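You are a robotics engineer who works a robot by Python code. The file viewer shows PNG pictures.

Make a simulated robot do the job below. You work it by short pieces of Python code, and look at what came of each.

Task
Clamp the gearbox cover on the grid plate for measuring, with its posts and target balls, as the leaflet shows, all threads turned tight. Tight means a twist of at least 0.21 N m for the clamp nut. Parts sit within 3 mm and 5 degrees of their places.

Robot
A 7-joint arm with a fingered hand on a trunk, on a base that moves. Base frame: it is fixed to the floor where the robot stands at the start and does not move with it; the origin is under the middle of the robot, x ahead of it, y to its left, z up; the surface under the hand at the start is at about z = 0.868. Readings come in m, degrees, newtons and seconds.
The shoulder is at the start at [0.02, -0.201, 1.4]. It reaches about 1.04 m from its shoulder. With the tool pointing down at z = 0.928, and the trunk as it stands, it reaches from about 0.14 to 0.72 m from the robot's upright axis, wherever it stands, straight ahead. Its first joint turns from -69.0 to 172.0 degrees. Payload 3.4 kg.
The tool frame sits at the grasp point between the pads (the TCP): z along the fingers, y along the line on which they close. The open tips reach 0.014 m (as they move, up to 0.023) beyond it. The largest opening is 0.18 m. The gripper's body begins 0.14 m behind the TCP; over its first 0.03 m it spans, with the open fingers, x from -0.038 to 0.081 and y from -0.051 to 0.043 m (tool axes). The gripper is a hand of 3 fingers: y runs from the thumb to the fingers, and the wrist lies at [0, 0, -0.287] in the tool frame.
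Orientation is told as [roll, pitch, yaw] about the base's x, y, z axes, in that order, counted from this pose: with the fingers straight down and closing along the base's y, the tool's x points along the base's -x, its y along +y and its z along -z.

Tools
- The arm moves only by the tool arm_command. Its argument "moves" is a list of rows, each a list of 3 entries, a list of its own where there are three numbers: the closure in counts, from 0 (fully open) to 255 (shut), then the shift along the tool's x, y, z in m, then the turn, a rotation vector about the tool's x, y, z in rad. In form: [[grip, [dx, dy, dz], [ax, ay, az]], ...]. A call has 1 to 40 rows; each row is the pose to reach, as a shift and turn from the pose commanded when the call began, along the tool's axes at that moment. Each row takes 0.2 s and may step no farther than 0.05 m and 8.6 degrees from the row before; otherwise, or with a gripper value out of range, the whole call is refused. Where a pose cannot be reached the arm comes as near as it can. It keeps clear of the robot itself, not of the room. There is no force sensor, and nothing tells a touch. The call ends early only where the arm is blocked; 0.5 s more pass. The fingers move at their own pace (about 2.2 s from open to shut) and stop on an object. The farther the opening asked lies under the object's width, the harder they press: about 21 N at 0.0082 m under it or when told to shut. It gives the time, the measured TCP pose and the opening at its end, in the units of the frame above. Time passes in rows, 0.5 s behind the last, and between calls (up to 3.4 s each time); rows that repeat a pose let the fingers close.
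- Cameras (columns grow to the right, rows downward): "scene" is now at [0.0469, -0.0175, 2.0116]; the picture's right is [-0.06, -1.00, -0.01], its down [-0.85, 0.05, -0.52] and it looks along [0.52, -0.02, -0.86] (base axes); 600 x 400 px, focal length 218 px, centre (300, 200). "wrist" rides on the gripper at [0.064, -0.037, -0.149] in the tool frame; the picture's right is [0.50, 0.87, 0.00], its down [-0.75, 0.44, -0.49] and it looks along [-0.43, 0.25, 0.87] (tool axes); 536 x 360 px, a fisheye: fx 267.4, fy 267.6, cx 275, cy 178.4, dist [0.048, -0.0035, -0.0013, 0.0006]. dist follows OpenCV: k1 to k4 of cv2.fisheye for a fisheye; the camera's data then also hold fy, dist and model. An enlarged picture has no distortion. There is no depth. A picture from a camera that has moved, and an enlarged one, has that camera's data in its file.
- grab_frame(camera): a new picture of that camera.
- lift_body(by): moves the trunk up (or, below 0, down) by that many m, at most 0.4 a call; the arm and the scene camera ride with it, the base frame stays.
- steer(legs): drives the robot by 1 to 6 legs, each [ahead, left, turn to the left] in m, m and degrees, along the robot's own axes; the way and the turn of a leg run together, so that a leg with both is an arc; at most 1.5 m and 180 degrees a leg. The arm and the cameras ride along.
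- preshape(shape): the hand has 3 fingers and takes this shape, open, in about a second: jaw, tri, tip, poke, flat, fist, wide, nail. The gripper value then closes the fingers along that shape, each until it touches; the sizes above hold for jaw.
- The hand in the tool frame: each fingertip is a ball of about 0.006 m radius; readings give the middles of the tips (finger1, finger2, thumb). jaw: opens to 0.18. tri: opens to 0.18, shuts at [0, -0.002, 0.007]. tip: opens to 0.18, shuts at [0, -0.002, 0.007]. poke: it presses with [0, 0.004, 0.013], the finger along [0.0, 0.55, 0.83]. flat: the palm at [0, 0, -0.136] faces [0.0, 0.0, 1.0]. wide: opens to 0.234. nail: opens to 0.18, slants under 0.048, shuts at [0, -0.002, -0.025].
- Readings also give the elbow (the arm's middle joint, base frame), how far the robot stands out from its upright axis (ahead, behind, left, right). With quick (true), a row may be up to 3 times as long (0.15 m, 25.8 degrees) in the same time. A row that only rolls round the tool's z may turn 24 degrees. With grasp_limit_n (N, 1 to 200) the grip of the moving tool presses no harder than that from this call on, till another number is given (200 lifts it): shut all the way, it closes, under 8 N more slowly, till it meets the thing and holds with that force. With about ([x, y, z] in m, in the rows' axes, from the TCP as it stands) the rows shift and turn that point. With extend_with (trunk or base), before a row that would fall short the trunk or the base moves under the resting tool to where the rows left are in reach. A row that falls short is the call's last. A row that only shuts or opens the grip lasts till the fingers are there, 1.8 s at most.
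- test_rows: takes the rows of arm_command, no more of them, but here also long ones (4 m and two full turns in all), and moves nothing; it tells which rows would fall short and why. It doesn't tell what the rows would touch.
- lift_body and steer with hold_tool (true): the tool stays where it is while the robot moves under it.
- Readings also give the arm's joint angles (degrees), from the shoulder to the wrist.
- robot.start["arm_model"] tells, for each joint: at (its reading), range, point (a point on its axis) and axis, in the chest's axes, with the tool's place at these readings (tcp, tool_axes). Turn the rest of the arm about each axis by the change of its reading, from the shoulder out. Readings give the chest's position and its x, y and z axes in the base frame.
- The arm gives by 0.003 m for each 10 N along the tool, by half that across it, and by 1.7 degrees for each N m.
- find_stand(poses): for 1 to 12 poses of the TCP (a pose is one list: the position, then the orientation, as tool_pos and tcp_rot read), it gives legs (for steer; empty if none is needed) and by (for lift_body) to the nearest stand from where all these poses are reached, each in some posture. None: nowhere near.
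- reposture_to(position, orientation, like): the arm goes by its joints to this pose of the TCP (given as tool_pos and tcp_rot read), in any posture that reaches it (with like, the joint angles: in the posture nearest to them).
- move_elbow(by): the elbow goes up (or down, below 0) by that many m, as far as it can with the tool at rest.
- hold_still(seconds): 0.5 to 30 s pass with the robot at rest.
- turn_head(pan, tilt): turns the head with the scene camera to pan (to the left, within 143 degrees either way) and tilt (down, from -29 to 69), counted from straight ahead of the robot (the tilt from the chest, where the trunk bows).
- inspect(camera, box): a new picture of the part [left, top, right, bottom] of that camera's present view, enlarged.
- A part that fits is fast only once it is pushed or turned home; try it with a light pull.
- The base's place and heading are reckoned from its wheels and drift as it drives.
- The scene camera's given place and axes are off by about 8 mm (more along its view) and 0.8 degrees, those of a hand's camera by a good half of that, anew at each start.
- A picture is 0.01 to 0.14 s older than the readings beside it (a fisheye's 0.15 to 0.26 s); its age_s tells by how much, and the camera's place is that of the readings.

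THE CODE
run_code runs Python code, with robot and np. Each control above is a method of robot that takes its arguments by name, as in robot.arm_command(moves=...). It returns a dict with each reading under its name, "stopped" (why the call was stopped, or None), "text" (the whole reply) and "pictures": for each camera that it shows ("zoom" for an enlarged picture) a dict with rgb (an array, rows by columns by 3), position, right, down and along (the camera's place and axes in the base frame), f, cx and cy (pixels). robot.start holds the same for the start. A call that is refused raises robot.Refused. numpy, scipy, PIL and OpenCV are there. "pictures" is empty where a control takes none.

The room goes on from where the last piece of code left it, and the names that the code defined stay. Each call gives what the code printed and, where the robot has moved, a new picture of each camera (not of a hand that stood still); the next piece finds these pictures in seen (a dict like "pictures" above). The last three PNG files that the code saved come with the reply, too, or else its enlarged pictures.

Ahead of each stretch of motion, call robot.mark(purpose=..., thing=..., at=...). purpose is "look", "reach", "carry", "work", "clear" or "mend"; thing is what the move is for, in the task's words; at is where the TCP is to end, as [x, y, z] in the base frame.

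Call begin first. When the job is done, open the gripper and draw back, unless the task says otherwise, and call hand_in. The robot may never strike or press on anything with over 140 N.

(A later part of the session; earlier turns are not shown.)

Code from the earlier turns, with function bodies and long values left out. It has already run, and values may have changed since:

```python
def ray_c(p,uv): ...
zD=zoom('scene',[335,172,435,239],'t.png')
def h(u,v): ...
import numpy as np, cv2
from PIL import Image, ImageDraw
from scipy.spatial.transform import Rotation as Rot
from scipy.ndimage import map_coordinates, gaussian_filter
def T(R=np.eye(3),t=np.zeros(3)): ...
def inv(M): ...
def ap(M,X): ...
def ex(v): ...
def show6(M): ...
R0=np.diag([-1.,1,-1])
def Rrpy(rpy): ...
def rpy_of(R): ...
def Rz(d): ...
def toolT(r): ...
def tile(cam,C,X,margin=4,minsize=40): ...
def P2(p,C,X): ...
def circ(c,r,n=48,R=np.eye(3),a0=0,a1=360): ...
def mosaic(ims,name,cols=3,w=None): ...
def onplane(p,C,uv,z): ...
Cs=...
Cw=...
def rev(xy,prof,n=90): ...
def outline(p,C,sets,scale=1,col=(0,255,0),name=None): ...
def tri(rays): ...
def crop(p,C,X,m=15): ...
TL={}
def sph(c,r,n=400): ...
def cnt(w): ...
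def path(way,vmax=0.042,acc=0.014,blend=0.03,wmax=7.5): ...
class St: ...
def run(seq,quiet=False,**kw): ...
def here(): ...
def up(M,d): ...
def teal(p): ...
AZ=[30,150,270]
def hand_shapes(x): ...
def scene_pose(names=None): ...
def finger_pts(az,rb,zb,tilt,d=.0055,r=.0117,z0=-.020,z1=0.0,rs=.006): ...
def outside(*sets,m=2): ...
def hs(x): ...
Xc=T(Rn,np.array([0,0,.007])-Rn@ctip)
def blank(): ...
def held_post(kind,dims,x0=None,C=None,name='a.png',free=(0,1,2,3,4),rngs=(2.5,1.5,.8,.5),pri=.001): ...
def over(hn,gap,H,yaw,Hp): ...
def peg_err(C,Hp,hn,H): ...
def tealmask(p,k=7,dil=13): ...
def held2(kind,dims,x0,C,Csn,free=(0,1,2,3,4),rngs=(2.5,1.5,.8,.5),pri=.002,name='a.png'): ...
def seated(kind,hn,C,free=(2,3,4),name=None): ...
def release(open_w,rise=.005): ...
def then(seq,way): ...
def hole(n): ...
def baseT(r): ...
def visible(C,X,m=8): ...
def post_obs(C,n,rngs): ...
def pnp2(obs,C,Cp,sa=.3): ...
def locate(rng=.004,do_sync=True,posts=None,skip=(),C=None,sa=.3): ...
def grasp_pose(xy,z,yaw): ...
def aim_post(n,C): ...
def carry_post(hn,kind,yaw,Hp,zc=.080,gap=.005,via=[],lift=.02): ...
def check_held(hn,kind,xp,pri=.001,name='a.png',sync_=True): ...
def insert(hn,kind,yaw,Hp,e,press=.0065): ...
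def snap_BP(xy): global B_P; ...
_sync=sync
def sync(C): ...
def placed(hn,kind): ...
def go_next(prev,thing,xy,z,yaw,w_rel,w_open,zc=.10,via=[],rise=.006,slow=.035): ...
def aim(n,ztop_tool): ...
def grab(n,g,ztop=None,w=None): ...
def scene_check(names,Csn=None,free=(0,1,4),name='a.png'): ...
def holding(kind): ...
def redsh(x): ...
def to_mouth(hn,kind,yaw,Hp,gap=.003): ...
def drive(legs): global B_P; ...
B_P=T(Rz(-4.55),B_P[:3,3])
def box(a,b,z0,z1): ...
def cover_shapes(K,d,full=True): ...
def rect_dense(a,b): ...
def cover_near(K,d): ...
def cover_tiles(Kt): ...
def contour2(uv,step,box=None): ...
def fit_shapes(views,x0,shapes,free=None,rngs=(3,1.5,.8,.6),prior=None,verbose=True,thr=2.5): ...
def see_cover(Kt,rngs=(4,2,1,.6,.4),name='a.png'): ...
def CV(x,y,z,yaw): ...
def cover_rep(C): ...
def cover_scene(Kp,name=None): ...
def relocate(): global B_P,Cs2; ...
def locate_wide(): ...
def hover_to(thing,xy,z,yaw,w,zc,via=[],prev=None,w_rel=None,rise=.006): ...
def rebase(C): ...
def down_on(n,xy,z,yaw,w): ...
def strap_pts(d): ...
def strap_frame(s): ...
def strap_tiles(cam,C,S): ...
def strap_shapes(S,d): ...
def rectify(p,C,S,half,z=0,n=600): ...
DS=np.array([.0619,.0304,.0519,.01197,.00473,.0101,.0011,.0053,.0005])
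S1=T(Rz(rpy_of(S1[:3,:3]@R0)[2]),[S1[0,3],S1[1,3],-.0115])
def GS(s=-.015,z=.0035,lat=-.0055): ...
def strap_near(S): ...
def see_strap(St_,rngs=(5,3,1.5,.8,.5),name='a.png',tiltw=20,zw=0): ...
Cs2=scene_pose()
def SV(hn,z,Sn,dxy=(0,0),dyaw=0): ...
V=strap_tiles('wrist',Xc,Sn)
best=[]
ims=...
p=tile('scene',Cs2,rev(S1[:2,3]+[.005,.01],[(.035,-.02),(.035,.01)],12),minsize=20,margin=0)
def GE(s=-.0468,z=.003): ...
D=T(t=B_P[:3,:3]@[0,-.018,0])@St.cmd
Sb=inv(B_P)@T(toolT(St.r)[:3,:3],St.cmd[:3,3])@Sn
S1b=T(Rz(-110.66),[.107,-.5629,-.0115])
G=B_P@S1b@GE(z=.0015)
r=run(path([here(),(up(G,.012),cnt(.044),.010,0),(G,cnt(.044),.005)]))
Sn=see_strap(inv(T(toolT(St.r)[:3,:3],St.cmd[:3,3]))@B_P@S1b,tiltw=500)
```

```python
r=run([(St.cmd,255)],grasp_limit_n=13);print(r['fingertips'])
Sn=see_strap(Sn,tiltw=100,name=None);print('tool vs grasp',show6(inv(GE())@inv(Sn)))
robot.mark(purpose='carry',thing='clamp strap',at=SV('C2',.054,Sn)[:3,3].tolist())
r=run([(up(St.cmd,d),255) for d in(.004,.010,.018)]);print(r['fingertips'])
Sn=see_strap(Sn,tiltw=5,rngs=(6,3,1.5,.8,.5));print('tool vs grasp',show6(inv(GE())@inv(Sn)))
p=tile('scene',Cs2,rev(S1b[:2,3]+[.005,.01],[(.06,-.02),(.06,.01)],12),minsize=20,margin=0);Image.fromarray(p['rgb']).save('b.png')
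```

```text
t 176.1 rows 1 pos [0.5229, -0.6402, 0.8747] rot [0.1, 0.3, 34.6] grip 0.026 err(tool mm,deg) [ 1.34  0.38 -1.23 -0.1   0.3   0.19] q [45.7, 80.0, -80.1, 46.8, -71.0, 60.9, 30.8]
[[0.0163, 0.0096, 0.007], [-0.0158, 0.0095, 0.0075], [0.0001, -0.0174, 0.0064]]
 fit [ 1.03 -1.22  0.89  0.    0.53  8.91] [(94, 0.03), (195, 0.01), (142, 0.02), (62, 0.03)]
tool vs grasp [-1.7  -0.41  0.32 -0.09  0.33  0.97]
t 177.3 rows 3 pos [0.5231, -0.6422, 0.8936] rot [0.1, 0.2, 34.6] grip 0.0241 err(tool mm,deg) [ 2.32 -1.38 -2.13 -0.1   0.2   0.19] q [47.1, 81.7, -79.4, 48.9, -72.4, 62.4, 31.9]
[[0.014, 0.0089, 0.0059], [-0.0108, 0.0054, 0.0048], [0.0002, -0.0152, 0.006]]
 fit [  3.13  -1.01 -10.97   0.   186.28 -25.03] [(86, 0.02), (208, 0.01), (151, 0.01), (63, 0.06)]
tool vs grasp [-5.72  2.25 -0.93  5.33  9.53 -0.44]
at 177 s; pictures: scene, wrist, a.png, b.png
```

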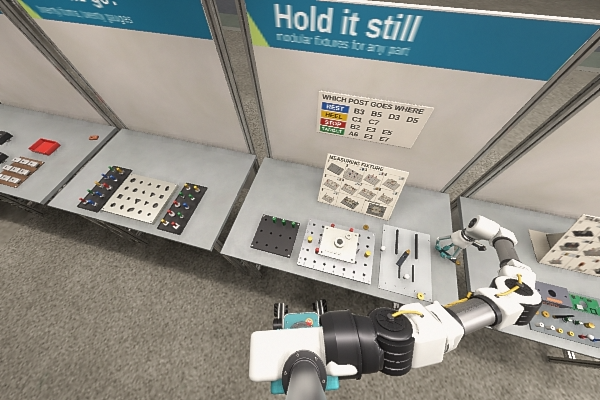

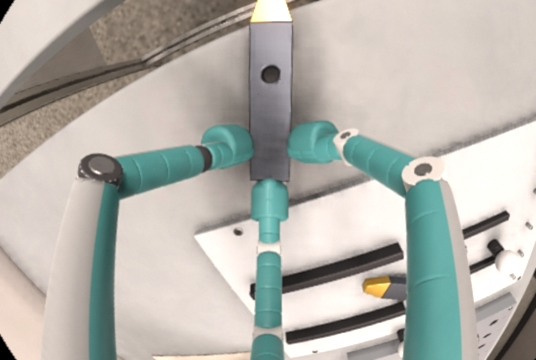

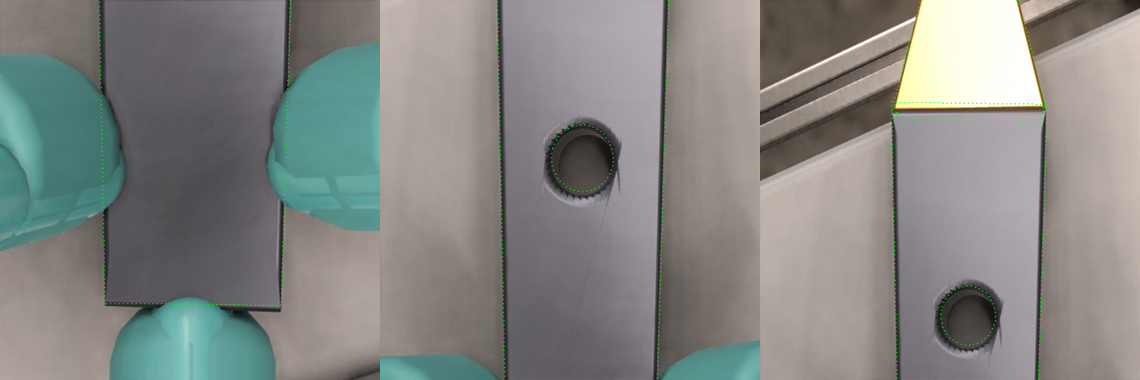

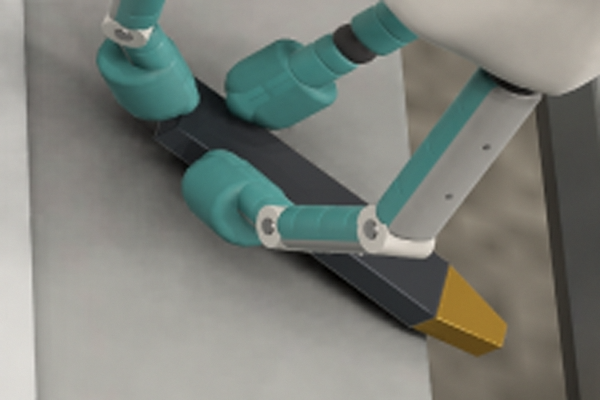

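```python
robot.mark(purpose='mend',thing='clamp strap',at=up(St.cmd,-.017)[:3,3].tolist())
D=up(St.cmd,-.017)
r=run([(up(St.cmd,d),255) for d in(-.007,-.013,-.017)]+[(D,cnt(.046))])
S1c=S1b@T(t=[.005,0,0]);G=B_P@S1c@GS(s=-.008)
r=run(path([here(),(up(St.cmd,.022),cnt(.046),.012,.008),(up(G,.024),cnt(.054),.02)]))
Sn=see_strap(inv(T(toolT(St.r)[:3,:3],St.cmd[:3,3]))@B_P@S1c,tiltw=500,rngs=(8,5,3,1.5,.8,.5));print('tool vs grasp',show6(inv(GS(s=-.008))@inv(Sn)))
Sb=inv(B_P)@T(toolT(St.r)[:3,:3],St.cmd[:3,3])@Sn;print(Sb[:3,3],rpy_of(Sb[:3,:3]@R0))
```

```text
t 179.1 rows 4 pos [0.5225, -0.6403, 0.8759] rot [0.1, 0.3, 34.6] grip 0.0464 err(tool mm,deg) [ 1.73  0.53 -1.43 -0.1   0.3   0.19] q [45.6, 79.9, -79.7, 46.6, -71.1, 61.0, 30.8]
t 182.1 rows 12 pos [0.4988, -0.6779, 0.9023] rot [0.2, 0.4, 64.6] grip 0.0531 err(tool mm,deg) [ 1.55  1.25 -2.83 -0.2   0.4   0.19] q [42.9, 84.3, -77.9, 47.0, -68.4, 62.0, -3.6]
 fit [  -0.29   -7.36   -1.57    0.    -19.21 -156.96] [(214, 0.04), (239, 0.03), (8, 0.06), (70, 0.02), (103, 0.04)]
tool vs grasp [  0.65  -6.18 -25.72  -0.17  -0.69  -8.81]
[ 0.0984 -0.5647 -0.0131] [   0.0862   -1.0963 -119.6541]
at 182 s; pictures: scene, wrist, a.png
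```

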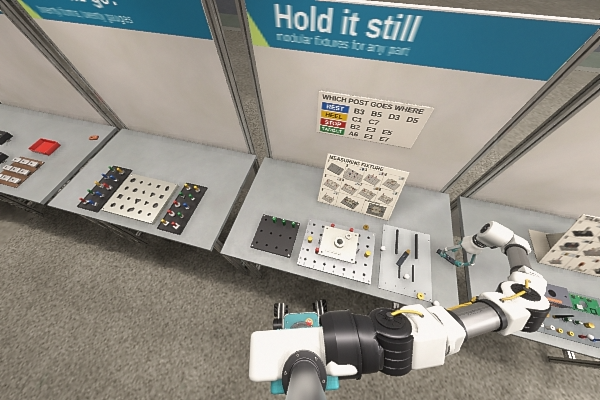

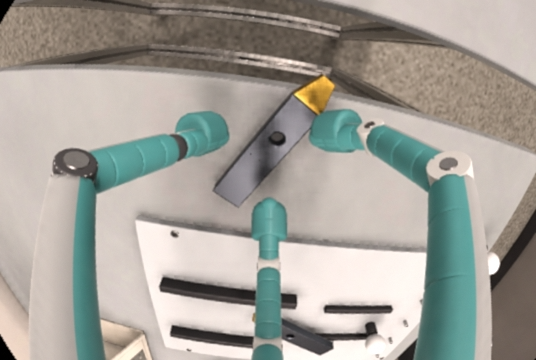

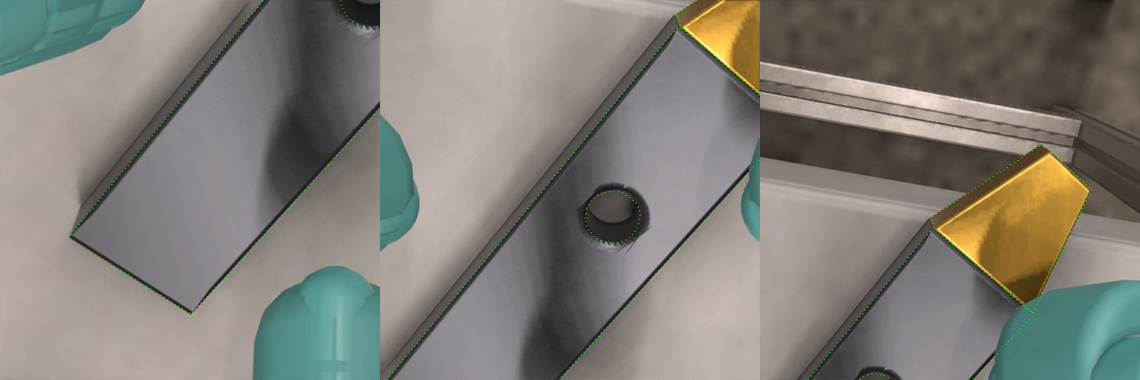

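```python
Sg=inv(T(toolT(St.r)[:3,:3],St.cmd[:3,3]))@B_P@T(Rz(-119.65),Sb[:3,3])
Sn=see_strap(Sg,tiltw=1e5,rngs=(2,1,.5),name=None);Sb=inv(B_P)@T(toolT(St.r)[:3,:3],St.cmd[:3,3])@Sn;print(Sb[:3,3],rpy_of(Sb[:3,:3]@R0))
S1c=T(Sb[:3,:3],[Sb[0,3],Sb[1,3],-.0115]);_sync(S1c@inv(Sn)@Xc)
G=B_P@S1c@GS(s=-.008,z=.0005)
robot.mark(purpose='reach',thing='clamp strap',at=G[:3,3].tolist())
r=run(path([here(),(up(G,.016),cnt(.054),.010,0),(G,cnt(.054),.006)]));print(r['fingertips'])
Sn=see_strap(inv(T(toolT(St.r)[:3,:3],St.cmd[:3,3]))@B_P@S1c,tiltw=1e5,name=None);e6=show6(inv(GS(s=-.008))@inv(Sn));print('tool vs grasp',e6)
assert abs(e6[1])<2.5 and e6[2]>-1.2
r=run([(St.cmd,cnt(.026))],grasp_limit_n=200);print(r['fingertips'])
Sn=see_strap(Sn,tiltw=100);print('tool vs grasp',show6(inv(GS(s=-.008))@inv(Sn)))
```

```text
fit [ 0.41 -0.13 -0.46  0.   -0.   -3.68] [(223, 0.02), (231, 0.01), (79, 0.04), (107, 0.07)]
[ 0.0981 -0.565  -0.0135] [   0.       -0.     -119.8607]
tool in plate [ 102.91 -558.15   18.03] [ 0.2   0.4  69.15] aim was off by [0.   0.   2.03]
t 184.4 rows 9 pos [0.4945, -0.6745, 0.875] rot [0.2, 0.0, 55.7] grip 0.0535 err(tool mm,deg) [ 1.03  0.22 -4.55 -0.2   0.   -0.11] q [39.9, 82.3, -78.7, 45.2, -65.1, 59.1, 3.9]
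[[0.0285, 0.0164, 0.0069], [-0.028, 0.0154, 0.007], [0.0001, -0.0328, 0.0073]]
 fit [ 0.47 -1.26 -1.4   0.   -0.    4.28] [(179, 0.01), (236, 0.01), (4, 0.01), (97, 0.01), (112, 0.06)]
tool vs grasp [-0.48 -1.3   1.6  -0.2  -0.    0.13]
t 185.3 rows 1 pos [0.4947, -0.6756, 0.8731] rot [0.1, 0.1, 55.7] grip 0.0301 err(tool mm,deg) [ 1.82 -0.57 -2.65 -0.1   0.1  -0.11] q [39.8, 82.3, -78.7, 45.2, -65.1, 58.8, 3.9]
[[0.0059, 0.0103, 0.0031], [-0.0049, 0.0105, 0.0036], [-0.0003, -0.0213, 0.0064]]
 fit [-0.07  1.39  0.79  0.   -3.35 -5.76] [(166, 0.01), (149, 0.01), (21, 0.01), (58, 0.01), (116, 0.05)]
tool vs grasp [-0.38  0.14  2.36 -0.2  -0.19 -0.2 ]
at 185 s; pictures: scene, wrist, a.png
```

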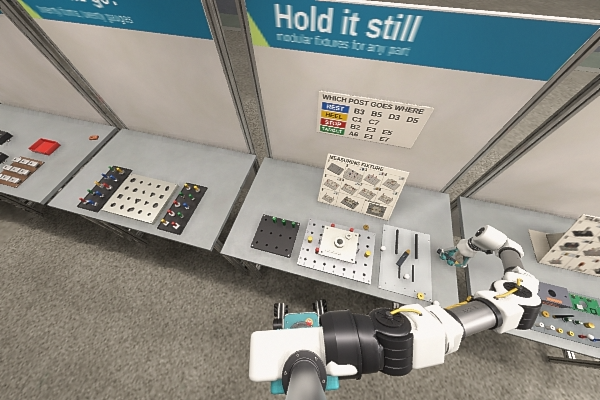

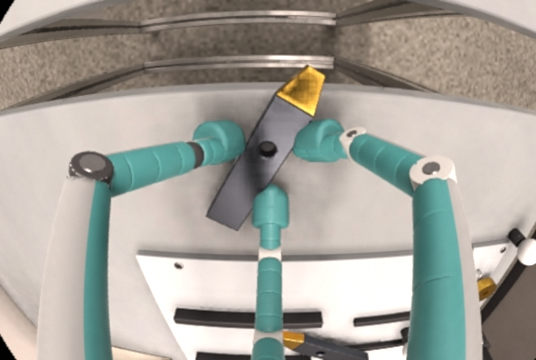

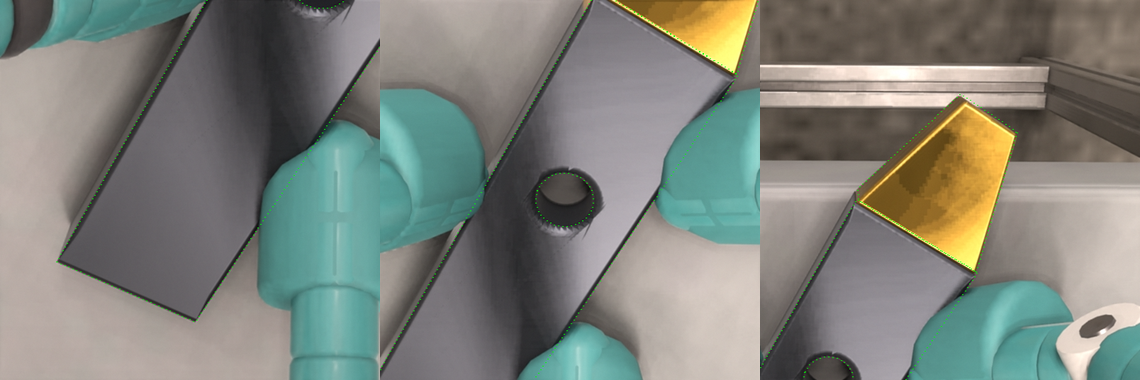

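```python
gs=cnt(.026)
robot.mark(purpose='carry',thing='clamp strap',at=SV('C2',.054,Sn)[:3,3].tolist())
r=run([(up(St.cmd,d),gs) for d in(.004,.010,.018)]);print(r['fingertips'])
def see_held_strap(S_,name='a.png',scene=True,rngs=(5,3,1.5,.8,.5)):
    V=strap_tiles('wrist',Xc,S_)
    x=fit_shapes(V,np.zeros(6),lambda x:strap_near(S_@ex(x)),rngs=rngs,thr=1.5,prior=lambda z:[z[3]*8,z[4]*3]);Sq=S_@ex(x)
    if name: mosaic([outline(p,c,strap_near(Sq)+[ap(Sq,circ([0,0,-.0012],.00455,40))]) for p,c in V],name,cols=3,w=380)
    print('tool vs grasp',show6(inv(GS(s=-.008))@inv(Sq)));return Sq
Sn=see_held_strap(Sn)
p=tile('scene',Cs2,rev(S1c[:2,3],[(.06,-.02),(.06,.01)],12),minsize=20,margin=0);Image.fromarray(p['rgb']).save('b.png')
```

```text
t 186.5 rows 3 pos [0.4934, -0.6751, 0.8898] rot [0.3, 0.1, 55.7] grip 0.0272 err(tool mm,deg) [ 2.15  0.79 -1.35 -0.3   0.1  -0.11] q [41.1, 84.1, -78.1, 47.4, -66.8, 60.4, 5.2]
[[0.0141, 0.0094, 0.0059], [-0.0142, 0.0086, 0.0054], [0.0002, -0.017, 0.0066]]
 fit [  1.03   1.95 -13.4   59.34  23.15  20.66] [(149, 0.02), (141, 0.01), (9, 0.01), (84, 0.02), (117, 0.06)]
tool vs grasp [ -1.89   1.02 -11.24  -3.6    1.13   0.99]
at 187 s; pictures: scene, wrist, a.png, b.png
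```

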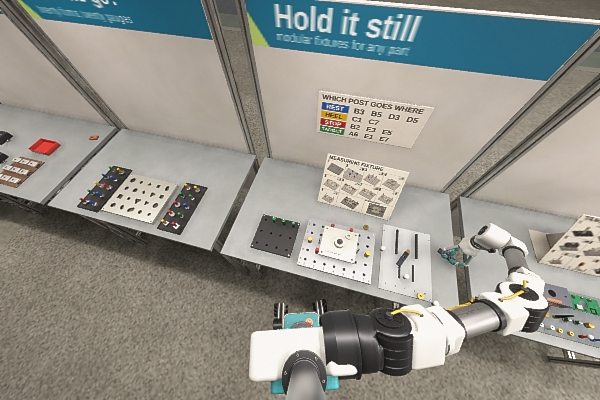

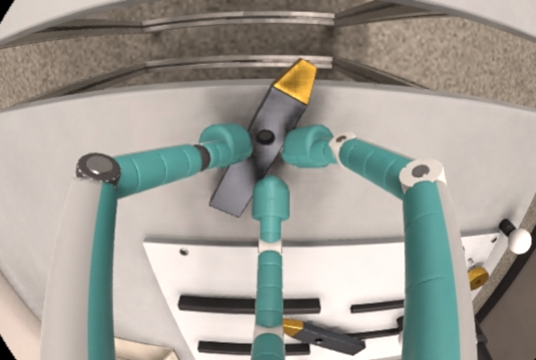

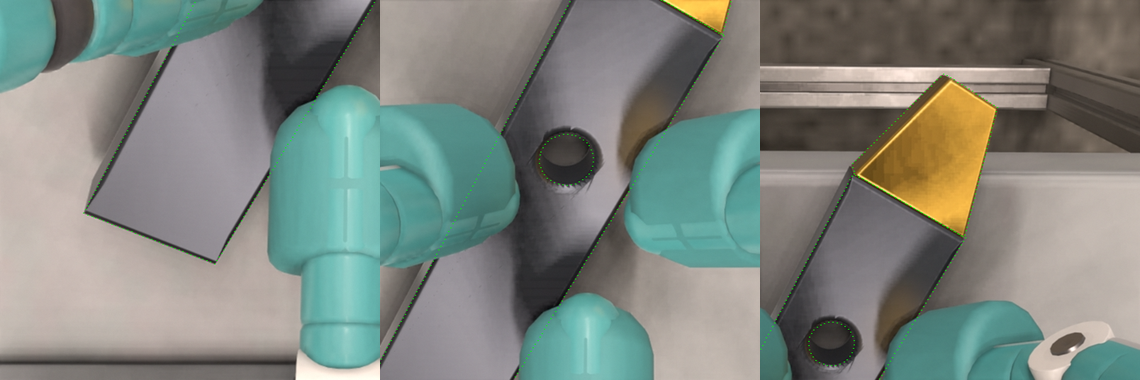

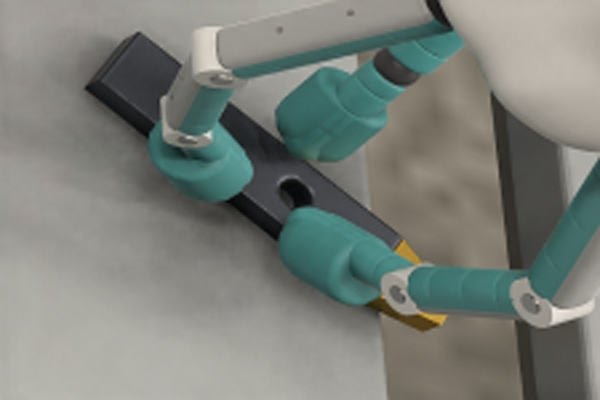

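```python
Cs2=scene_pose()
Sg=T(Rz(-119.5),S1c[:3,3])
pS=tealmask(tile('scene',Cs2,rev(S1c[:2,3],[(.065,-.02),(.065,.0)],12),minsize=30,margin=0),5,9)
x=fit_shapes([(pS,Cs2)],np.zeros(6),lambda x:strap_shapes(Sg@ex(x),DS),free=[0,1,5],rngs=(4,2,1,.6),thr=1.5);Sp=Sg@ex(x);print('strap',Sp[:3,3],rpy_of(Sp[:3,:3]@R0))
Rt=(inv(B_P)@toolT(St.r))[:3,:3]
Sg2=T(Rt.T@Sp[:3,:3],Sn[:3,3]);Sw=see_strap(Sg2,tiltw=1e5,rngs=(3,1.5,.8,.5),name=None);Mt=Sp@inv(Sw);print('tool',Mt[:3,3]*1e3,rpy_of(Mt[:3,:3]))
ft=np.array(St.r['fingertips'])
pw=[tile('wrist',Xc,np.vstack(finger_pts(az,.0168,.006,-.55)[:2]),margin=5) for az in AZ]
pS2={k:v for k,v in pS.items() if k!='mask'}
VV=[(p,Xc) for p in pw]+[(pS2,inv(Mt)@Cs2)]
for p,_ in VV: teal(p)
def hs(x):
    out=[]
    for k,az in enumerate(AZ):
        rb,tg,zb,tl=x[4*k:4*k+4];cap,ball,link=[X+Rz(az)@[0,tg,0] for X in finger_pts(az,rb,zb,tl,*x[12:17])]
        out+=[(cap,'teal',outside(ball,link)),(ball,'teal',outside(cap))]
    return out
x0=np.r_[[.0168,0,.005,-.55]*3,.0058,.0117,-.0202,.0015,.006]
x=fit_shapes(VV,x0,hs,free=range(12),rngs=(3,2,1.2,.8),thr=1.5,prior=lambda z:[z[1]*500,z[5]*500,z[9]*500]);print(ft*1e3)
mosaic([outline(p,c,hs(x),col=(255,255,0),scale=(1 if k<3 else 1.0)) for k,(p,c) in enumerate(VV[:3])],'a.png',cols=3,w=400)
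p,c=VV[3];q=crop(p,c,sph([0,0,0],.035));outline(q,c,hs(x),col=(255,255,0),scale=800/q['rgb'].shape[1],name='b.png')
```

```text
scene 18 0.14 [ 0.29 -1.26 -0.17  0.06 -0.02 -0.01]
 fit [  2.4    5.36   0.     0.     0.   -56.28] [(234, 0.09), (67, 0.1)]
strap [ 0.1016 -0.5697 -0.0115] [   0.        0.     -122.7245]
 fit [-0.09 -0.19 -1.67  0.    0.   71.48] [(95, 0.04), (144, 0.02), (20, 0.06), (84, 0.04), (111, 0.15)]
tool [ 100.7551 -557.8179    4.6771] [ 0.3     0.1    56.1575]
 fit [  16.68    0.33    1.65 -782.17   14.67   -1.58    5.52 -739.72   18.03   -0.05    6.04 -526.78    5.8    11.7   -20.2     1.5     6.  ] [(107, 0.14), (14, 0.73), (8, 0.1), (10, 0.11), (116, 0.24), (26, 0.04), (109, 0.12), (14, 0.36), (106, 0.18), (15, 0.09), (89, 0.36), (110, 0.22), (24, 0.1)]
[[ 14.1   9.4   5.9]
 [-14.2   8.6   5.4]
 [  0.2 -17.    6.6]]
at 187 s; pictures: a.png, b.png
```

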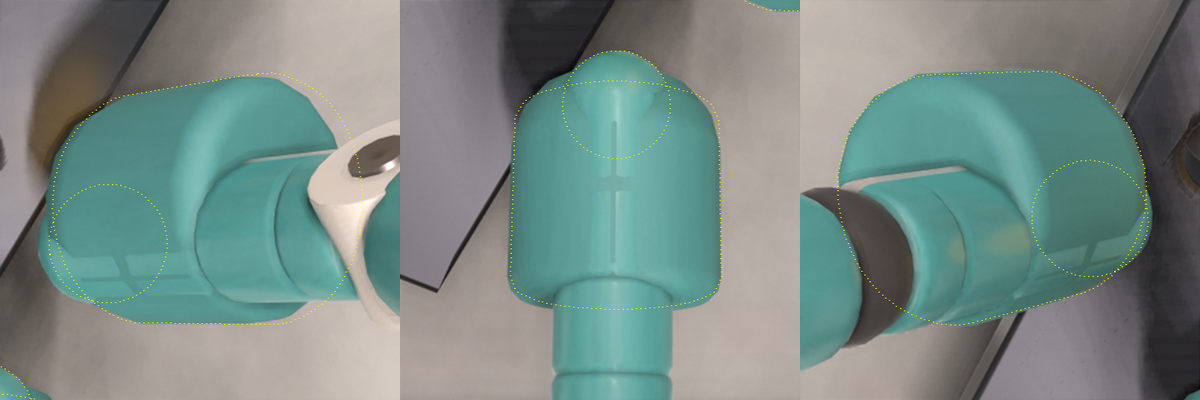

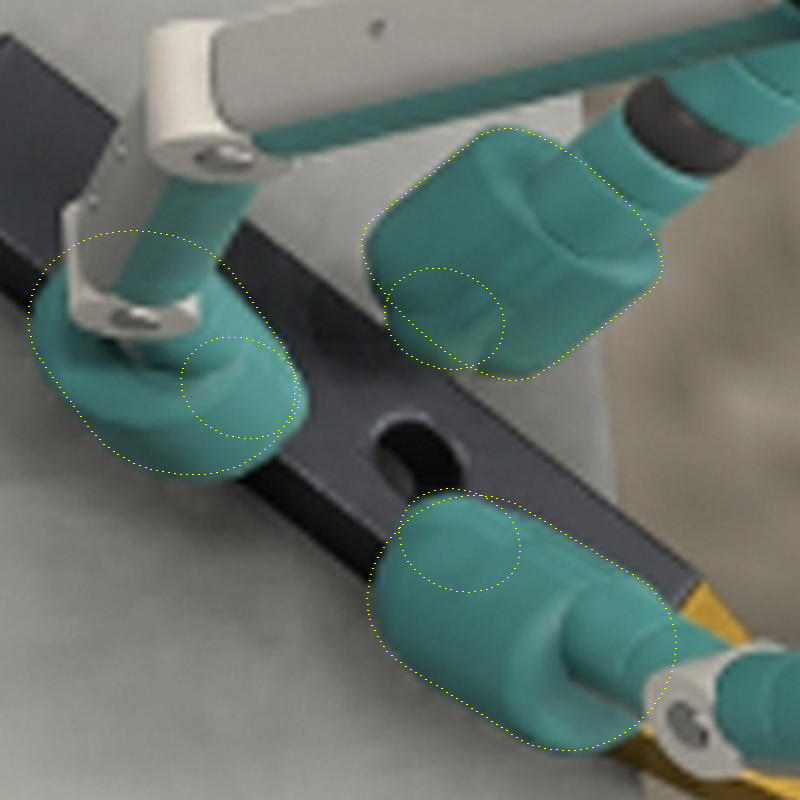

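```python
Sw=see_strap(T(Rt.T@Rz(-118.7),Sn[:3,3]),tiltw=1e5,rngs=(3,1.5,.8,.5),name=None)
Sb=inv(B_P)@T(toolT(St.r)[:3,:3],St.cmd[:3,3])@Sw;print(Sb[:3,3],rpy_of(Sb[:3,:3]@R0))
S1c=T(Sb[:3,:3],[Sb[0,3],Sb[1,3],-.0115]);_sync(S1c@inv(Sw)@Xc)
def GT(s=-.008,z=.001,lat=-.0055,tilt=4.5): return GS(s,z,lat)@T(t=[0,0,.007])@T(Rot.from_euler('x',tilt,degrees=True).as_matrix())@T(t=[0,0,-.007])
G=B_P@S1c@GT(z=.0005)
robot.mark(purpose='mend',thing='clamp strap',at=G[:3,3].tolist())
r=run([(up(St.cmd,.002),cnt(.042)),(up(G,.016),cnt(.052)),(up(G,.009),cnt(.052)),(up(G,.004),cnt(.052)),(G,cnt(.052))]);print(r['fingertips'])
Sn=see_strap(inv(T(toolT(St.r)[:3,:3],St.cmd[:3,3]))@B_P@S1c,tiltw=1e5,name=None);e6=show6(inv(GT(z=0))@inv(Sn));print('tool vs grasp',e6)
print('tips in the strap frame',ap(inv(Sn),r['fingertips'])*1e3)
```

```text
fit [-0.11 -0.17 -1.71  0.    0.    0.86] [(106, 0.05), (144, 0.03), (20, 0.04), (85, 0.03), (98, 0.07)]
[ 0.0991 -0.5671 -0.0092] [   0.        0.     -118.6509]
tool in plate [  97.35 -555.33    4.72] [ 0.3   0.1  60.25] aim was off by [-0.   -0.   -2.28]
t 187.9 rows 5 pos [0.4927, -0.6776, 0.8767] rot [-4.2, 0.1, 56.6] grip 0.0519 err(tool mm,deg) [ 3.06  0.87 -4.07 -0.3   0.11  0.19] q [37.6, 86.2, -79.2, 52.6, -65.1, 51.5, 6.1]
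[[0.0277, 0.0165, 0.0067], [-0.0273, 0.0168, 0.0068], [-0.0006, -0.0314, 0.0072]]
 fit [ -0.02   0.02  -5.43   0.     0.   -92.  ] [(212, 0.01), (248, 0.02), (104, 0.0), (106, 0.07)]
tool vs grasp [ 0.61  0.26 -5.96 -0.3  -0.29 -5.07]
tips in the strap frame [[ 21.6293 -20.226   -1.9374]
 [-33.129  -25.3819  -2.1551]
 [-10.794   24.8908   1.0227]]
at 188 s; pictures: scene, wrist, 1481_zoom.png, 1482_zoom.png, 1483_zoom.png
```

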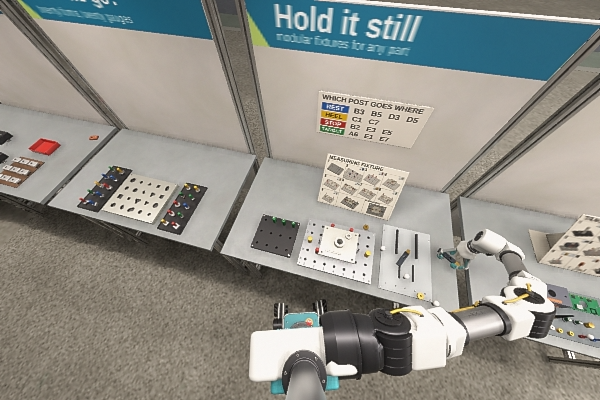

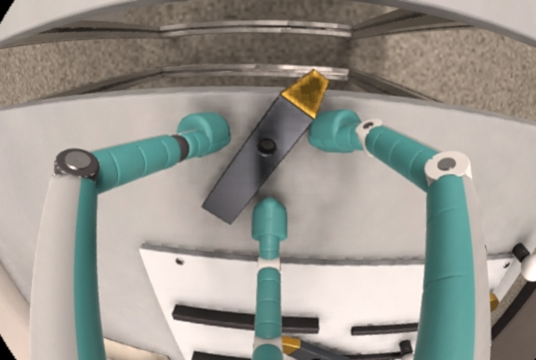

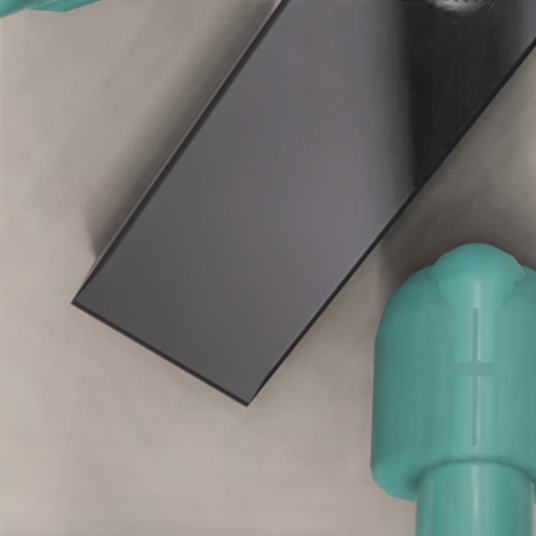

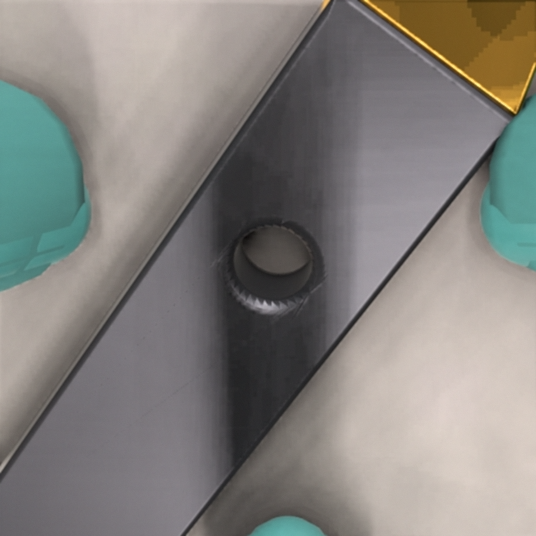

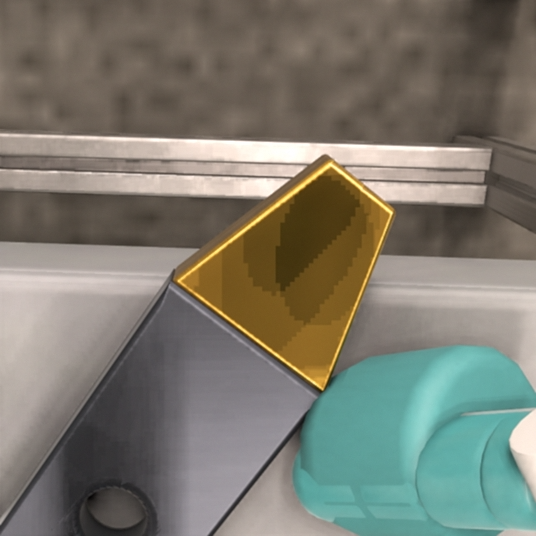

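```python
Cs2=scene_pose()
Mt=inv(B_P)@T(toolT(St.r)[:3,:3],St.cmd[:3,3]+[0,0,.004])
p=tile('scene',Cs2,ap(Mt,sph([0,0,0],.05)),minsize=20,margin=0);q=crop(p,Cs2,ap(Mt,sph([0,0,0.003],.045)),0)
Image.fromarray(np.clip(q['rgb']*1.5,0,255).astype(np.uint8)).resize((900,int(900*q['rgb'].shape[0]/q['rgb'].shape[1])),Image.LANCZOS).save('a.png')
# tray screw from the first two calibrated views
c0=onplane(zD,Cs,h(741,531),-.0135);print(c0)
ims=[];X=circ(c0,.008,8);VS=[(TL['strap1','scene'],Cs)]
for p_,c_ in[(zD,Cs),(TL['cover','wrist'],Cw),(tile('wrist',Mt@Xc,circ(c0,.012,8),minsize=25),Mt@Xc)]:
    q=crop(p_,c_,circ(c0,.011,8),0);ims.append(outline(q,c_,[circ(c0,.004,30)],scale=300/q['rgb'].shape[1]))
mosaic(ims,'b.png')
```

```text
scene 18 0.12 [ 0.05 -2.9  -1.9   0.04 -0.01 -0.  ]
[ 0.1727 -0.4669 -0.0135]
at 188 s; pictures: a.png, b.png
```

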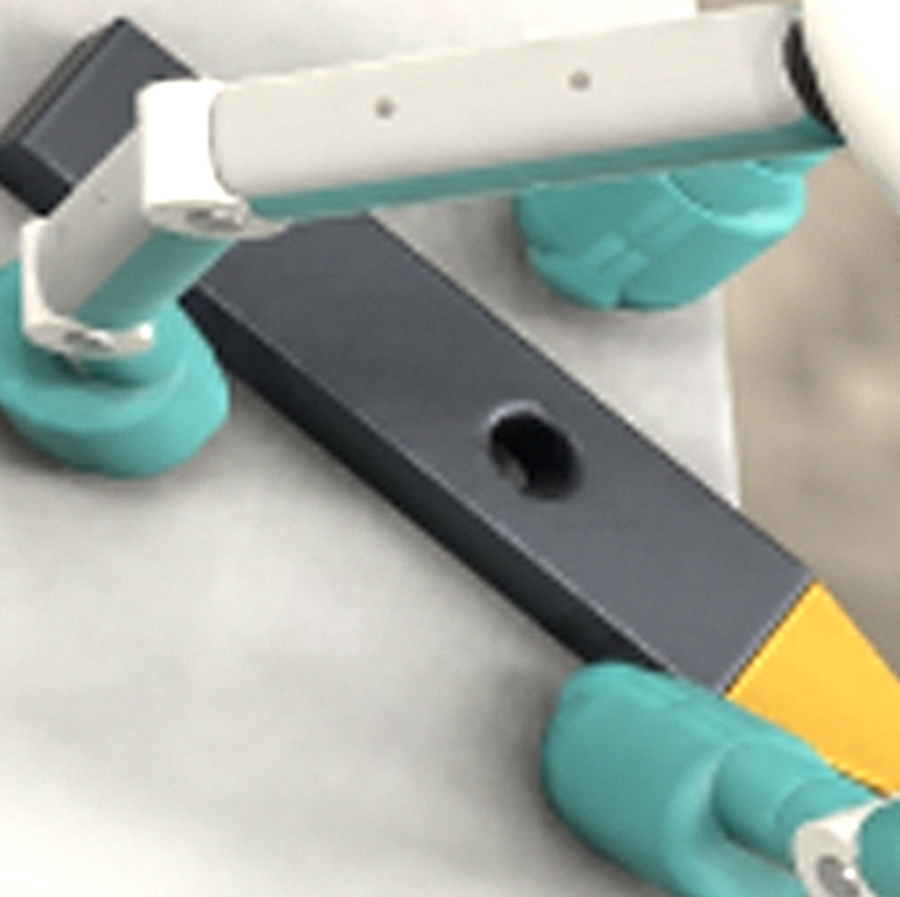

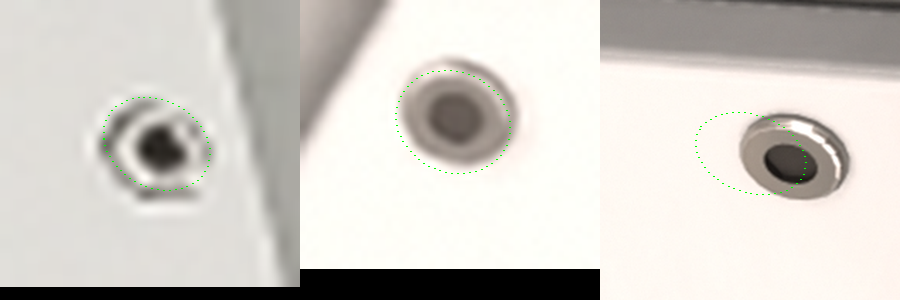

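```python
ps_=tile('wrist',Mt@Xc,circ(c0,.012,8),minsize=25)
xs=fit_shapes([(zD,Cs),(TL['cover','wrist'],Cw)],np.r_[c0[0],c0[1]-.0003,-.0127,.002],lambda x:[(circ(x[:3],x[3],30),'gray')],rngs=(1,.6,.4));SCREW=xs
Sg=T(Rz(-123.7),[.1005,-.568,-.0115])
pS=tealmask(tile('scene',Cs2,rev(Sg[:2,3],[(.065,-.02),(.065,.0)],12),minsize=30,margin=0),5,9)
x=fit_shapes([(pS,Cs2)],np.zeros(6),lambda x:strap_shapes(Sg@ex(x),DS),free=[0,1,5],rngs=(4,2,1,.6),thr=1.5);Sp=Sg@ex(x);print('strap',Sp[:3,3],rpy_of(Sp[:3,:3]@R0))
Mt=Sp@inv(Sn);V=strap_tiles('wrist',Xc,Sn)+[(ps_,Xc)]
def sh(x):
    Mi=inv(Mt@ex(x));return strap_near(Mi@Sp)[:1]+[(ap(Mi,circ(SCREW[:3],SCREW[3],60)),'gray')]
x=fit_shapes(V,np.zeros(6),sh,free=[0,1,2,5],rngs=(2.5,1.5,.8,.5),thr=1.5);Mt=Mt@ex(x)
print('tool',Mt[:3,3]*1e3,rpy_of(Mt[:3,:3]),'reading z - tool z',St.r['tool_pos'][2]-Mt[2,3]);print('tips',ap(Mt,St.r['fingertips'])*1e3)
mosaic([outline(p,c,sh(x)) for p,c in V]+[outline(pS,Cs2,strap_shapes(Sp,DS))],'a.png',cols=5,w=280)
```

```text
fit [ 171.44 -466.88  -12.02    1.92] [(9, 0.19), (18, 0.03)]
 fit [0.78 0.49 0.   0.   0.   2.55] [(284, 0.16), (61, 0.14)]
strap [ 0.1005 -0.5689 -0.0115] [   0.        0.     -123.5537]
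 fit [ 0.11  0.02 -0.11  0.    0.    0.83] [(213, 0.02), (241, 0.01), (91, 0.01), (13, 0.36)]
tool [  98.8345 -559.104    -5.4857] [-4.2001  0.0965 61.4737] reading z - tool z 0.882185697175319
tips [[  71.5729 -575.8285  -13.3295]
 [  97.5822 -527.3665  -13.5438]
 [ 127.0943 -573.7911  -10.3676]]
at 188 s; pictures: a.png
```

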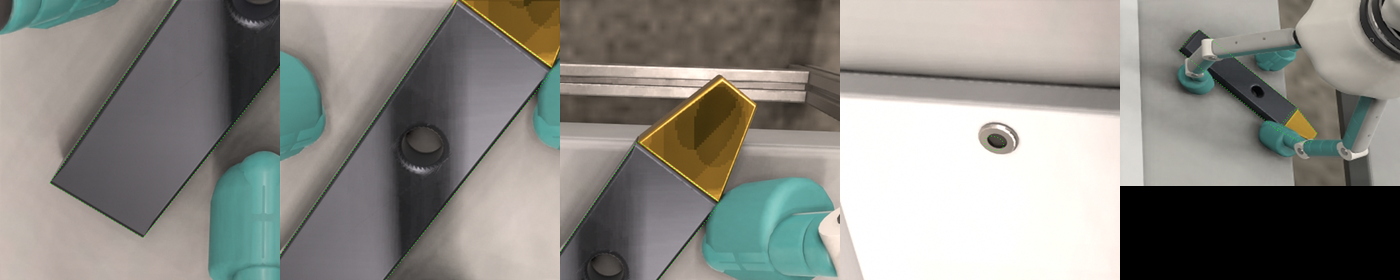

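```python
S1c=Sp.copy();zaim=(inv(B_P)@St.cmd)[2,3];print('aim z',zaim)
B_P=T(B_P[:3,:3],B_P[:3,3]+np.r_[(St.cmd[:3,3]-ap(B_P,Mt[:3,3]))[:2],0])
G=B_P@S1c@GT(z=.0005);G[2,3]=St.cmd[2,3]-.003
r=run([(up(G,.0025),cnt(.052)),(G,cnt(.052))]);print(r['fingertips'])
def tool_by_strap(Sp):
    Mt=inv(B_P)@toolT(St.r);Mt[:3,3]=(inv(B_P)@St.cmd)[:3,3];Mt[2,3]=St.r['tool_pos'][2]-.8825
    V=strap_tiles('wrist',Xc,inv(Mt)@Sp)+[(tile('wrist',Mt@Xc,circ(c0,.012,8),minsize=25),Xc)]
    def sh(x):
        Mi=inv(Mt@ex(x));return strap_near(Mi@Sp)[:1]+[(ap(Mi,circ(SCREW[:3],SCREW[3],60)),'gray')]
    x=fit_shapes(V,np.zeros(6),sh,free=[0,1,2,5],rngs=(4,2.5,1.5,.8,.5),thr=1.5);Mt=Mt@ex(x)
    print('tool',Mt[:3,3]*1e3,rpy_of(Mt[:3,:3]),'reading z - tool z',round(St.r['tool_pos'][2]-Mt[2,3],4));print('tips in strap frame',(ap(inv(Sp)@Mt,St.r['fingertips'])*1e3).round(1).tolist())
    mosaic([outline(p,c,sh(x)) for p,c in V],'a.png',cols=4,w=280);return Mt
Mt=tool_by_strap(Sp)
```

```text
aim z -0.01102157864671649
t 188.5 rows 2 pos [0.4942, -0.6774, 0.8743] rot [-4.2, 0.0, 52.1] grip 0.0525 err(tool mm,deg) [ 2.8   0.24 -4.63 -0.3  -0.02 -0.21] q [37.8, 85.7, -79.1, 51.8, -65.5, 52.0, 10.6]
[[0.0293, 0.0163, 0.0064], [-0.0269, 0.0169, 0.0079], [-0.0006, -0.0314, 0.0072]]
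 fit [  1.35   0.61  -0.17   0.     0.   -14.37] [(220, 0.01), (244, 0.01), (97, 0.03), (13, 0.34)]
tool [  98.5964 -559.6951   -8.0741] [-4.1996  0.0603 57.4741] reading z - tool z 0.8824
tips in strap frame [[22.9, -21.9, -4.1], [-33.2, -23.4, -5.7], [-7.8, 25.2, -1.5]]
at 189 s; pictures: scene, wrist, a.png
```

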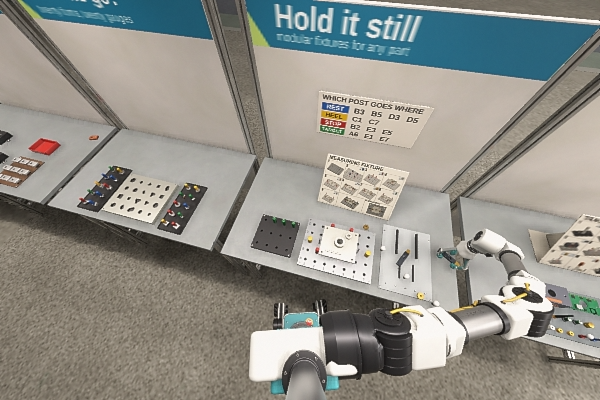

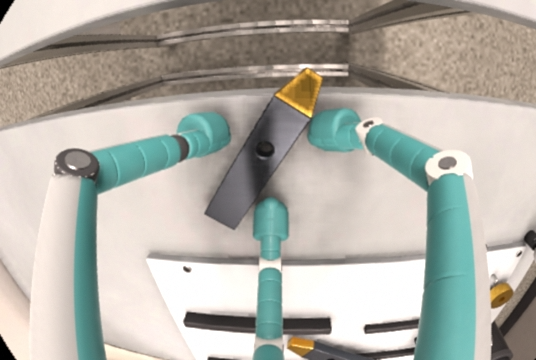

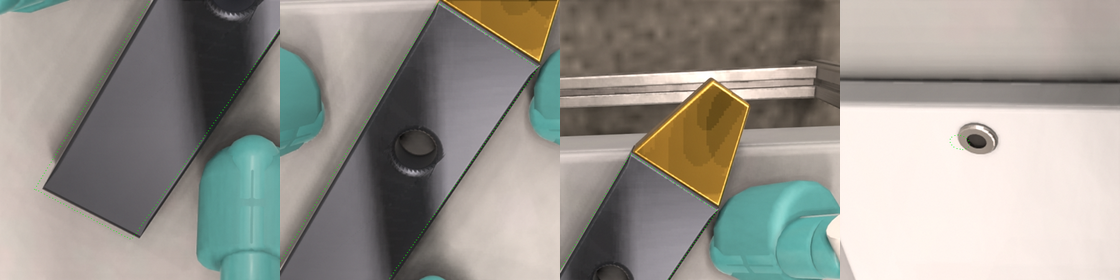

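```python
def dark_centre(p,uv0,rad):
    g=gaussian_filter(p['rgb'].astype(float).mean(2),max(1,rad/12));H,W=g.shape;Y,X_=np.mgrid[:H,:W];m=np.hypot(X_-uv0[0],Y-uv0[1])<rad*4
    gs_=gaussian_filter(g,rad/2);i=np.argmin(np.where(m,gs_,1e9));y,x=divmod(i,W);near=np.hypot(X_-x,Y-y)<rad*1.6
    lo=g[y,x];w=(g<(lo+np.percentile(g[near],75))/2)&near
    from scipy.ndimage import label
    L,_=label(w);w=L==L[y,x];return np.array([X_[w].mean()+.5,Y[w].mean()+.5])
def screw_uv(p,C,X):
    uv=P2(p,C,X)[0];rad=np.linalg.norm(P2(p,C,circ(X,.002,8))-uv,axis=1).mean();return dark_centre(p,uv,rad)
pa=TL['cover','wrist'];SC,e=tri([(zD,Cs,screw_uv(zD,Cs,SCREW[:3])),(pa,Cw,screw_uv(pa,Cw,SCREW[:3]))]);print(SC*1e3,e)
Cs2=scene_pose()
pS=tealmask(tile('scene',Cs2,rev(Sp[:2,3],[(.065,-.02),(.065,.0)],12),minsize=30,margin=0),5,9)
x=fit_shapes([(pS,Cs2)],np.zeros(6),lambda x:strap_shapes(Sp@ex(x),DS),free=[0,1,5],rngs=(4,2,1,.6),thr=1.5);Sp=Sp@ex(x);print('strap',Sp[:3,3],rpy_of(Sp[:3,:3]@R0))
Rt=(inv(B_P)@toolT(St.r))[:3,:3]
Sw=see_strap(T(Rt.T@Sp[:3,:3],(inv(Mt)@Sp)[:3,3]),tiltw=1e5,rngs=(3,1.5,.8,.5));M1=Sp@inv(Sw);print('tool by strap',M1[:3,3]*1e3,rpy_of(M1[:3,:3]))
pz=tile('wrist',M1@Xc,circ(SC,.012,8),minsize=25);uv=screw_uv(pz,M1@Xc,SC)
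d1=Rt@Xc[:3,:3]@ray_c(pz,uv)[0];hc=ap(inv(Xc),Sw[:3,3]);d2=Rt@Xc[:3,:3]@hc/np.linalg.norm(hc)
A=np.zeros((3,3));b=np.zeros(3)
for d,X in((d1,SC),(d2,Sp[:3,3])): Mx=np.eye(3)-np.outer(d,d);A+=Mx;b+=Mx@X
cam=np.linalg.solve(A,b);M2=T(Rt,cam-Rt@Xc[:3,3]);print('tool by two bearings',M2[:3,3]*1e3,'miss',np.linalg.norm(np.cross(d1,SC-cam))*1e3)
print('tips in strap frame',(ap(inv(Sp)@M2,St.r['fingertips'])*1e3).round(1).tolist())
```

```text
[ 172.0705 -466.7941  -13.3797] [0.13, 0.13]
scene 18 0.12 [-1.16 -3.28 -2.2   0.   -0.04  0.02]
 fit [-0.03 -0.12  0.    0.    0.    0.49] [(274, 0.16), (63, 0.14)]
strap [ 0.1004 -0.5688 -0.0115] [   0.        0.     -123.5254]
 fit [ -0.11   0.11  -0.1    0.    -0.   -15.13] [(215, 0.01), (250, 0.01), (12, 0.02), (102, 0.01), (109, 0.17)]
tool by strap [  98.4409 -559.733    -7.9626] [-4.2    -0.     57.5199]
tool by two bearings [  98.4162 -559.3204   -8.4973] miss 0.28777718655850204
tips in strap frame [[22.5, -22.6, -4.6], [-33.7, -23.3, -6.1], [-7.5, 24.9, -1.9]]
at 189 s; pictures: a.png
```

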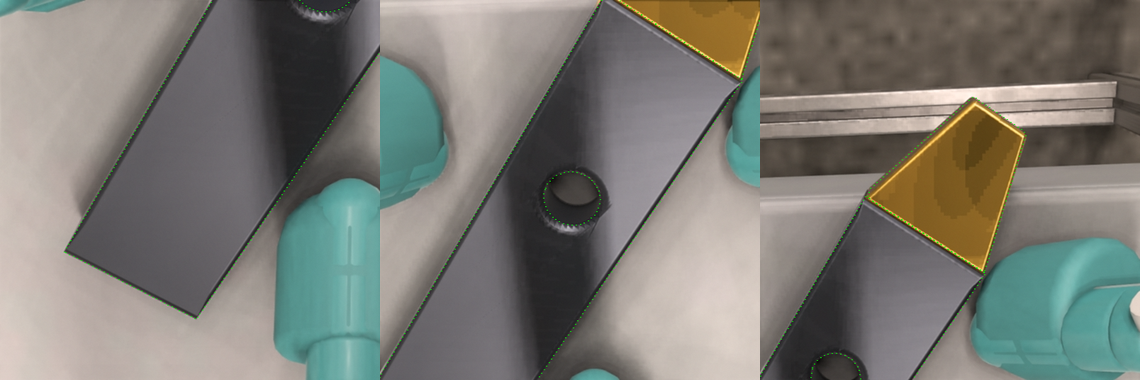

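```python
D=up(St.cmd,-.003)
r=run([(D,cnt(.048)),(D,255)]);print(r['fingertips'])
Sn=see_strap(Sw,tiltw=100,name=None);print('tips in strap frame',(ap(inv(Sn),St.r['fingertips'])*1e3).round(1).tolist())
robot.mark(purpose='carry',thing='clamp strap',at=SV('C2',.054,Sn)[:3,3].tolist())
r=run([(up(St.cmd,d),255) for d in(.005,.011,.018)]);print(r['fingertips'])
def see_held_strap(S_,name='a.png',rngs=(5,3,1.5,.8,.5),V=None):
    V=strap_tiles('wrist',Xc,S_)
    x=fit_shapes(V,np.zeros(6),lambda x:strap_near(S_@ex(x)),rngs=rngs,thr=1.5,prior=lambda z:[z[3]*8,z[4]*3]);Sq=S_@ex(x)
    if name: mosaic([outline(p,c,strap_near(Sq)+[ap(Sq,circ([0,0,-.0012],.00455,40))]) for p,c in V],name,cols=3,w=380)
    print('tips in strap frame',(ap(inv(Sq),St.r['fingertips'])*1e3).round(1).tolist(),'strap rpy',Rot.from_matrix((inv(B_P)@toolT(St.r)@Sq)[:3,:3]).as_euler('xyz',degrees=True).round(1));return Sq
Sn=see_held_strap(Sn)
```

```text
t 189.7 rows 2 pos [0.4943, -0.6765, 0.8703] rot [-4.2, 0.0, 52.0] grip 0.033 err(tool mm,deg) [ 2.03  0.79 -3.67 -0.3  -0.01 -0.11] q [37.5, 85.2, -79.2, 51.4, -65.3, 51.5, 10.5]
[[0.0052, 0.0087, 0.0022], [-0.0046, 0.0087, 0.0015], [-0.0013, -0.0223, 0.0056]]
 fit [ 1.16 -0.03  5.17  0.   -5.37 11.87] [(160, 0.01), (126, 0.02), (10, 0.03), (76, 0.01), (114, 0.12)]
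tips in strap frame [[-2.5, -15.0, -4.5], [-12.3, -15.1, -3.7], [-9.2, 16.1, -5.5]]
t 190.9 rows 3 pos [0.4959, -0.6765, 0.8869] rot [-4.0, 0.0, 52.1] grip 0.0314 err(tool mm,deg) [ 1.04 -0.35 -2.17 -0.5  -0.02 -0.21] q [38.4, 87.2, -78.4, 53.9, -67.0, 52.8, 12.1]
[[0.005, 0.0094, 0.0032], [-0.0038, 0.0092, 0.0033], [-0.0013, -0.0223, 0.0056]]
 fit [ -0.36   0.23  -1.36 -51.31 -19.84  -2.51] [(159, 0.02), (134, 0.04), (15, 0.11), (77, 0.03), (112, 0.11)]
tips in strap frame [[-2.4, -15.6, -4.9], [-11.2, -15.5, -4.8], [-9.0, 16.0, -3.2]] strap rpy [  -3.1   -1.4 -123.8]
at 191 s; pictures: scene, wrist, a.png
```

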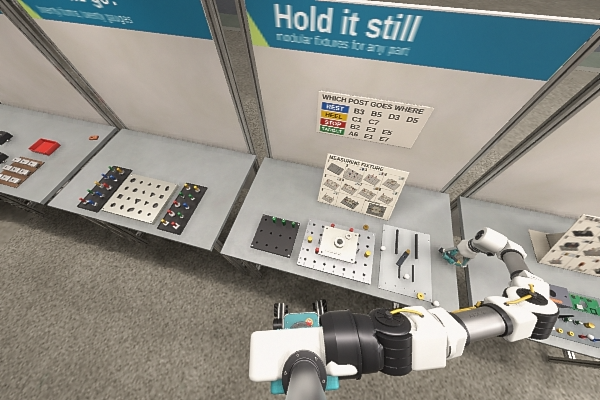

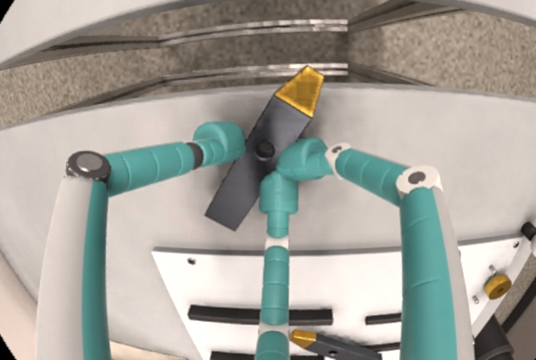

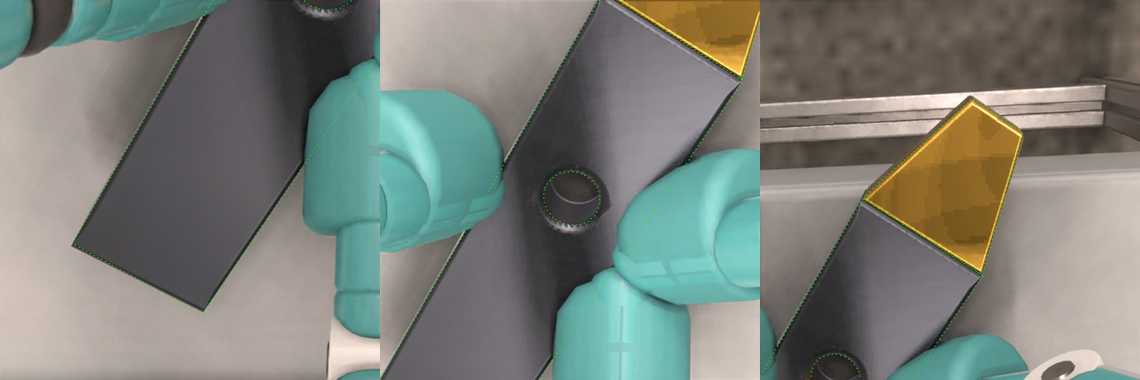

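```python
p=tile('wrist',Xc,sph([0,-.004,.003],.028),margin=0)
im=outline(p,Xc,[sph(f,.006) for f in St.r['fingertips']]+[ap(Sn,box(.03,.012,0,0-1e-6))],scale=1.3,col=(255,255,0))
Cs2=scene_pose();Mt=inv(B_P)@St.cmd;Mt[2,3]=St.r['tool_pos'][2]-.8825
q=tile('scene',Cs2,ap(Mt,sph([0,0,0],.06)),minsize=20,margin=0);q=crop(q,Cs2,ap(Mt,sph([0,0,0.003],.06)),0)
q['rgb']=np.clip(q['rgb']*1.5,0,255).astype(np.uint8)
im2=outline(q,Cs2,[ap(Mt,sph(f,.006)) for f in St.r['fingertips']]+strap_shapes(Mt@Sn,DS),scale=700/q['rgb'].shape[1],col=(255,255,0))
mosaic([im,im2],'a.png',cols=2)
```

```text
scene 18 0.12 [-2.41 -2.07 -2.3   0.05 -0.   -0.01]
at 191 s; pictures: a.png
```

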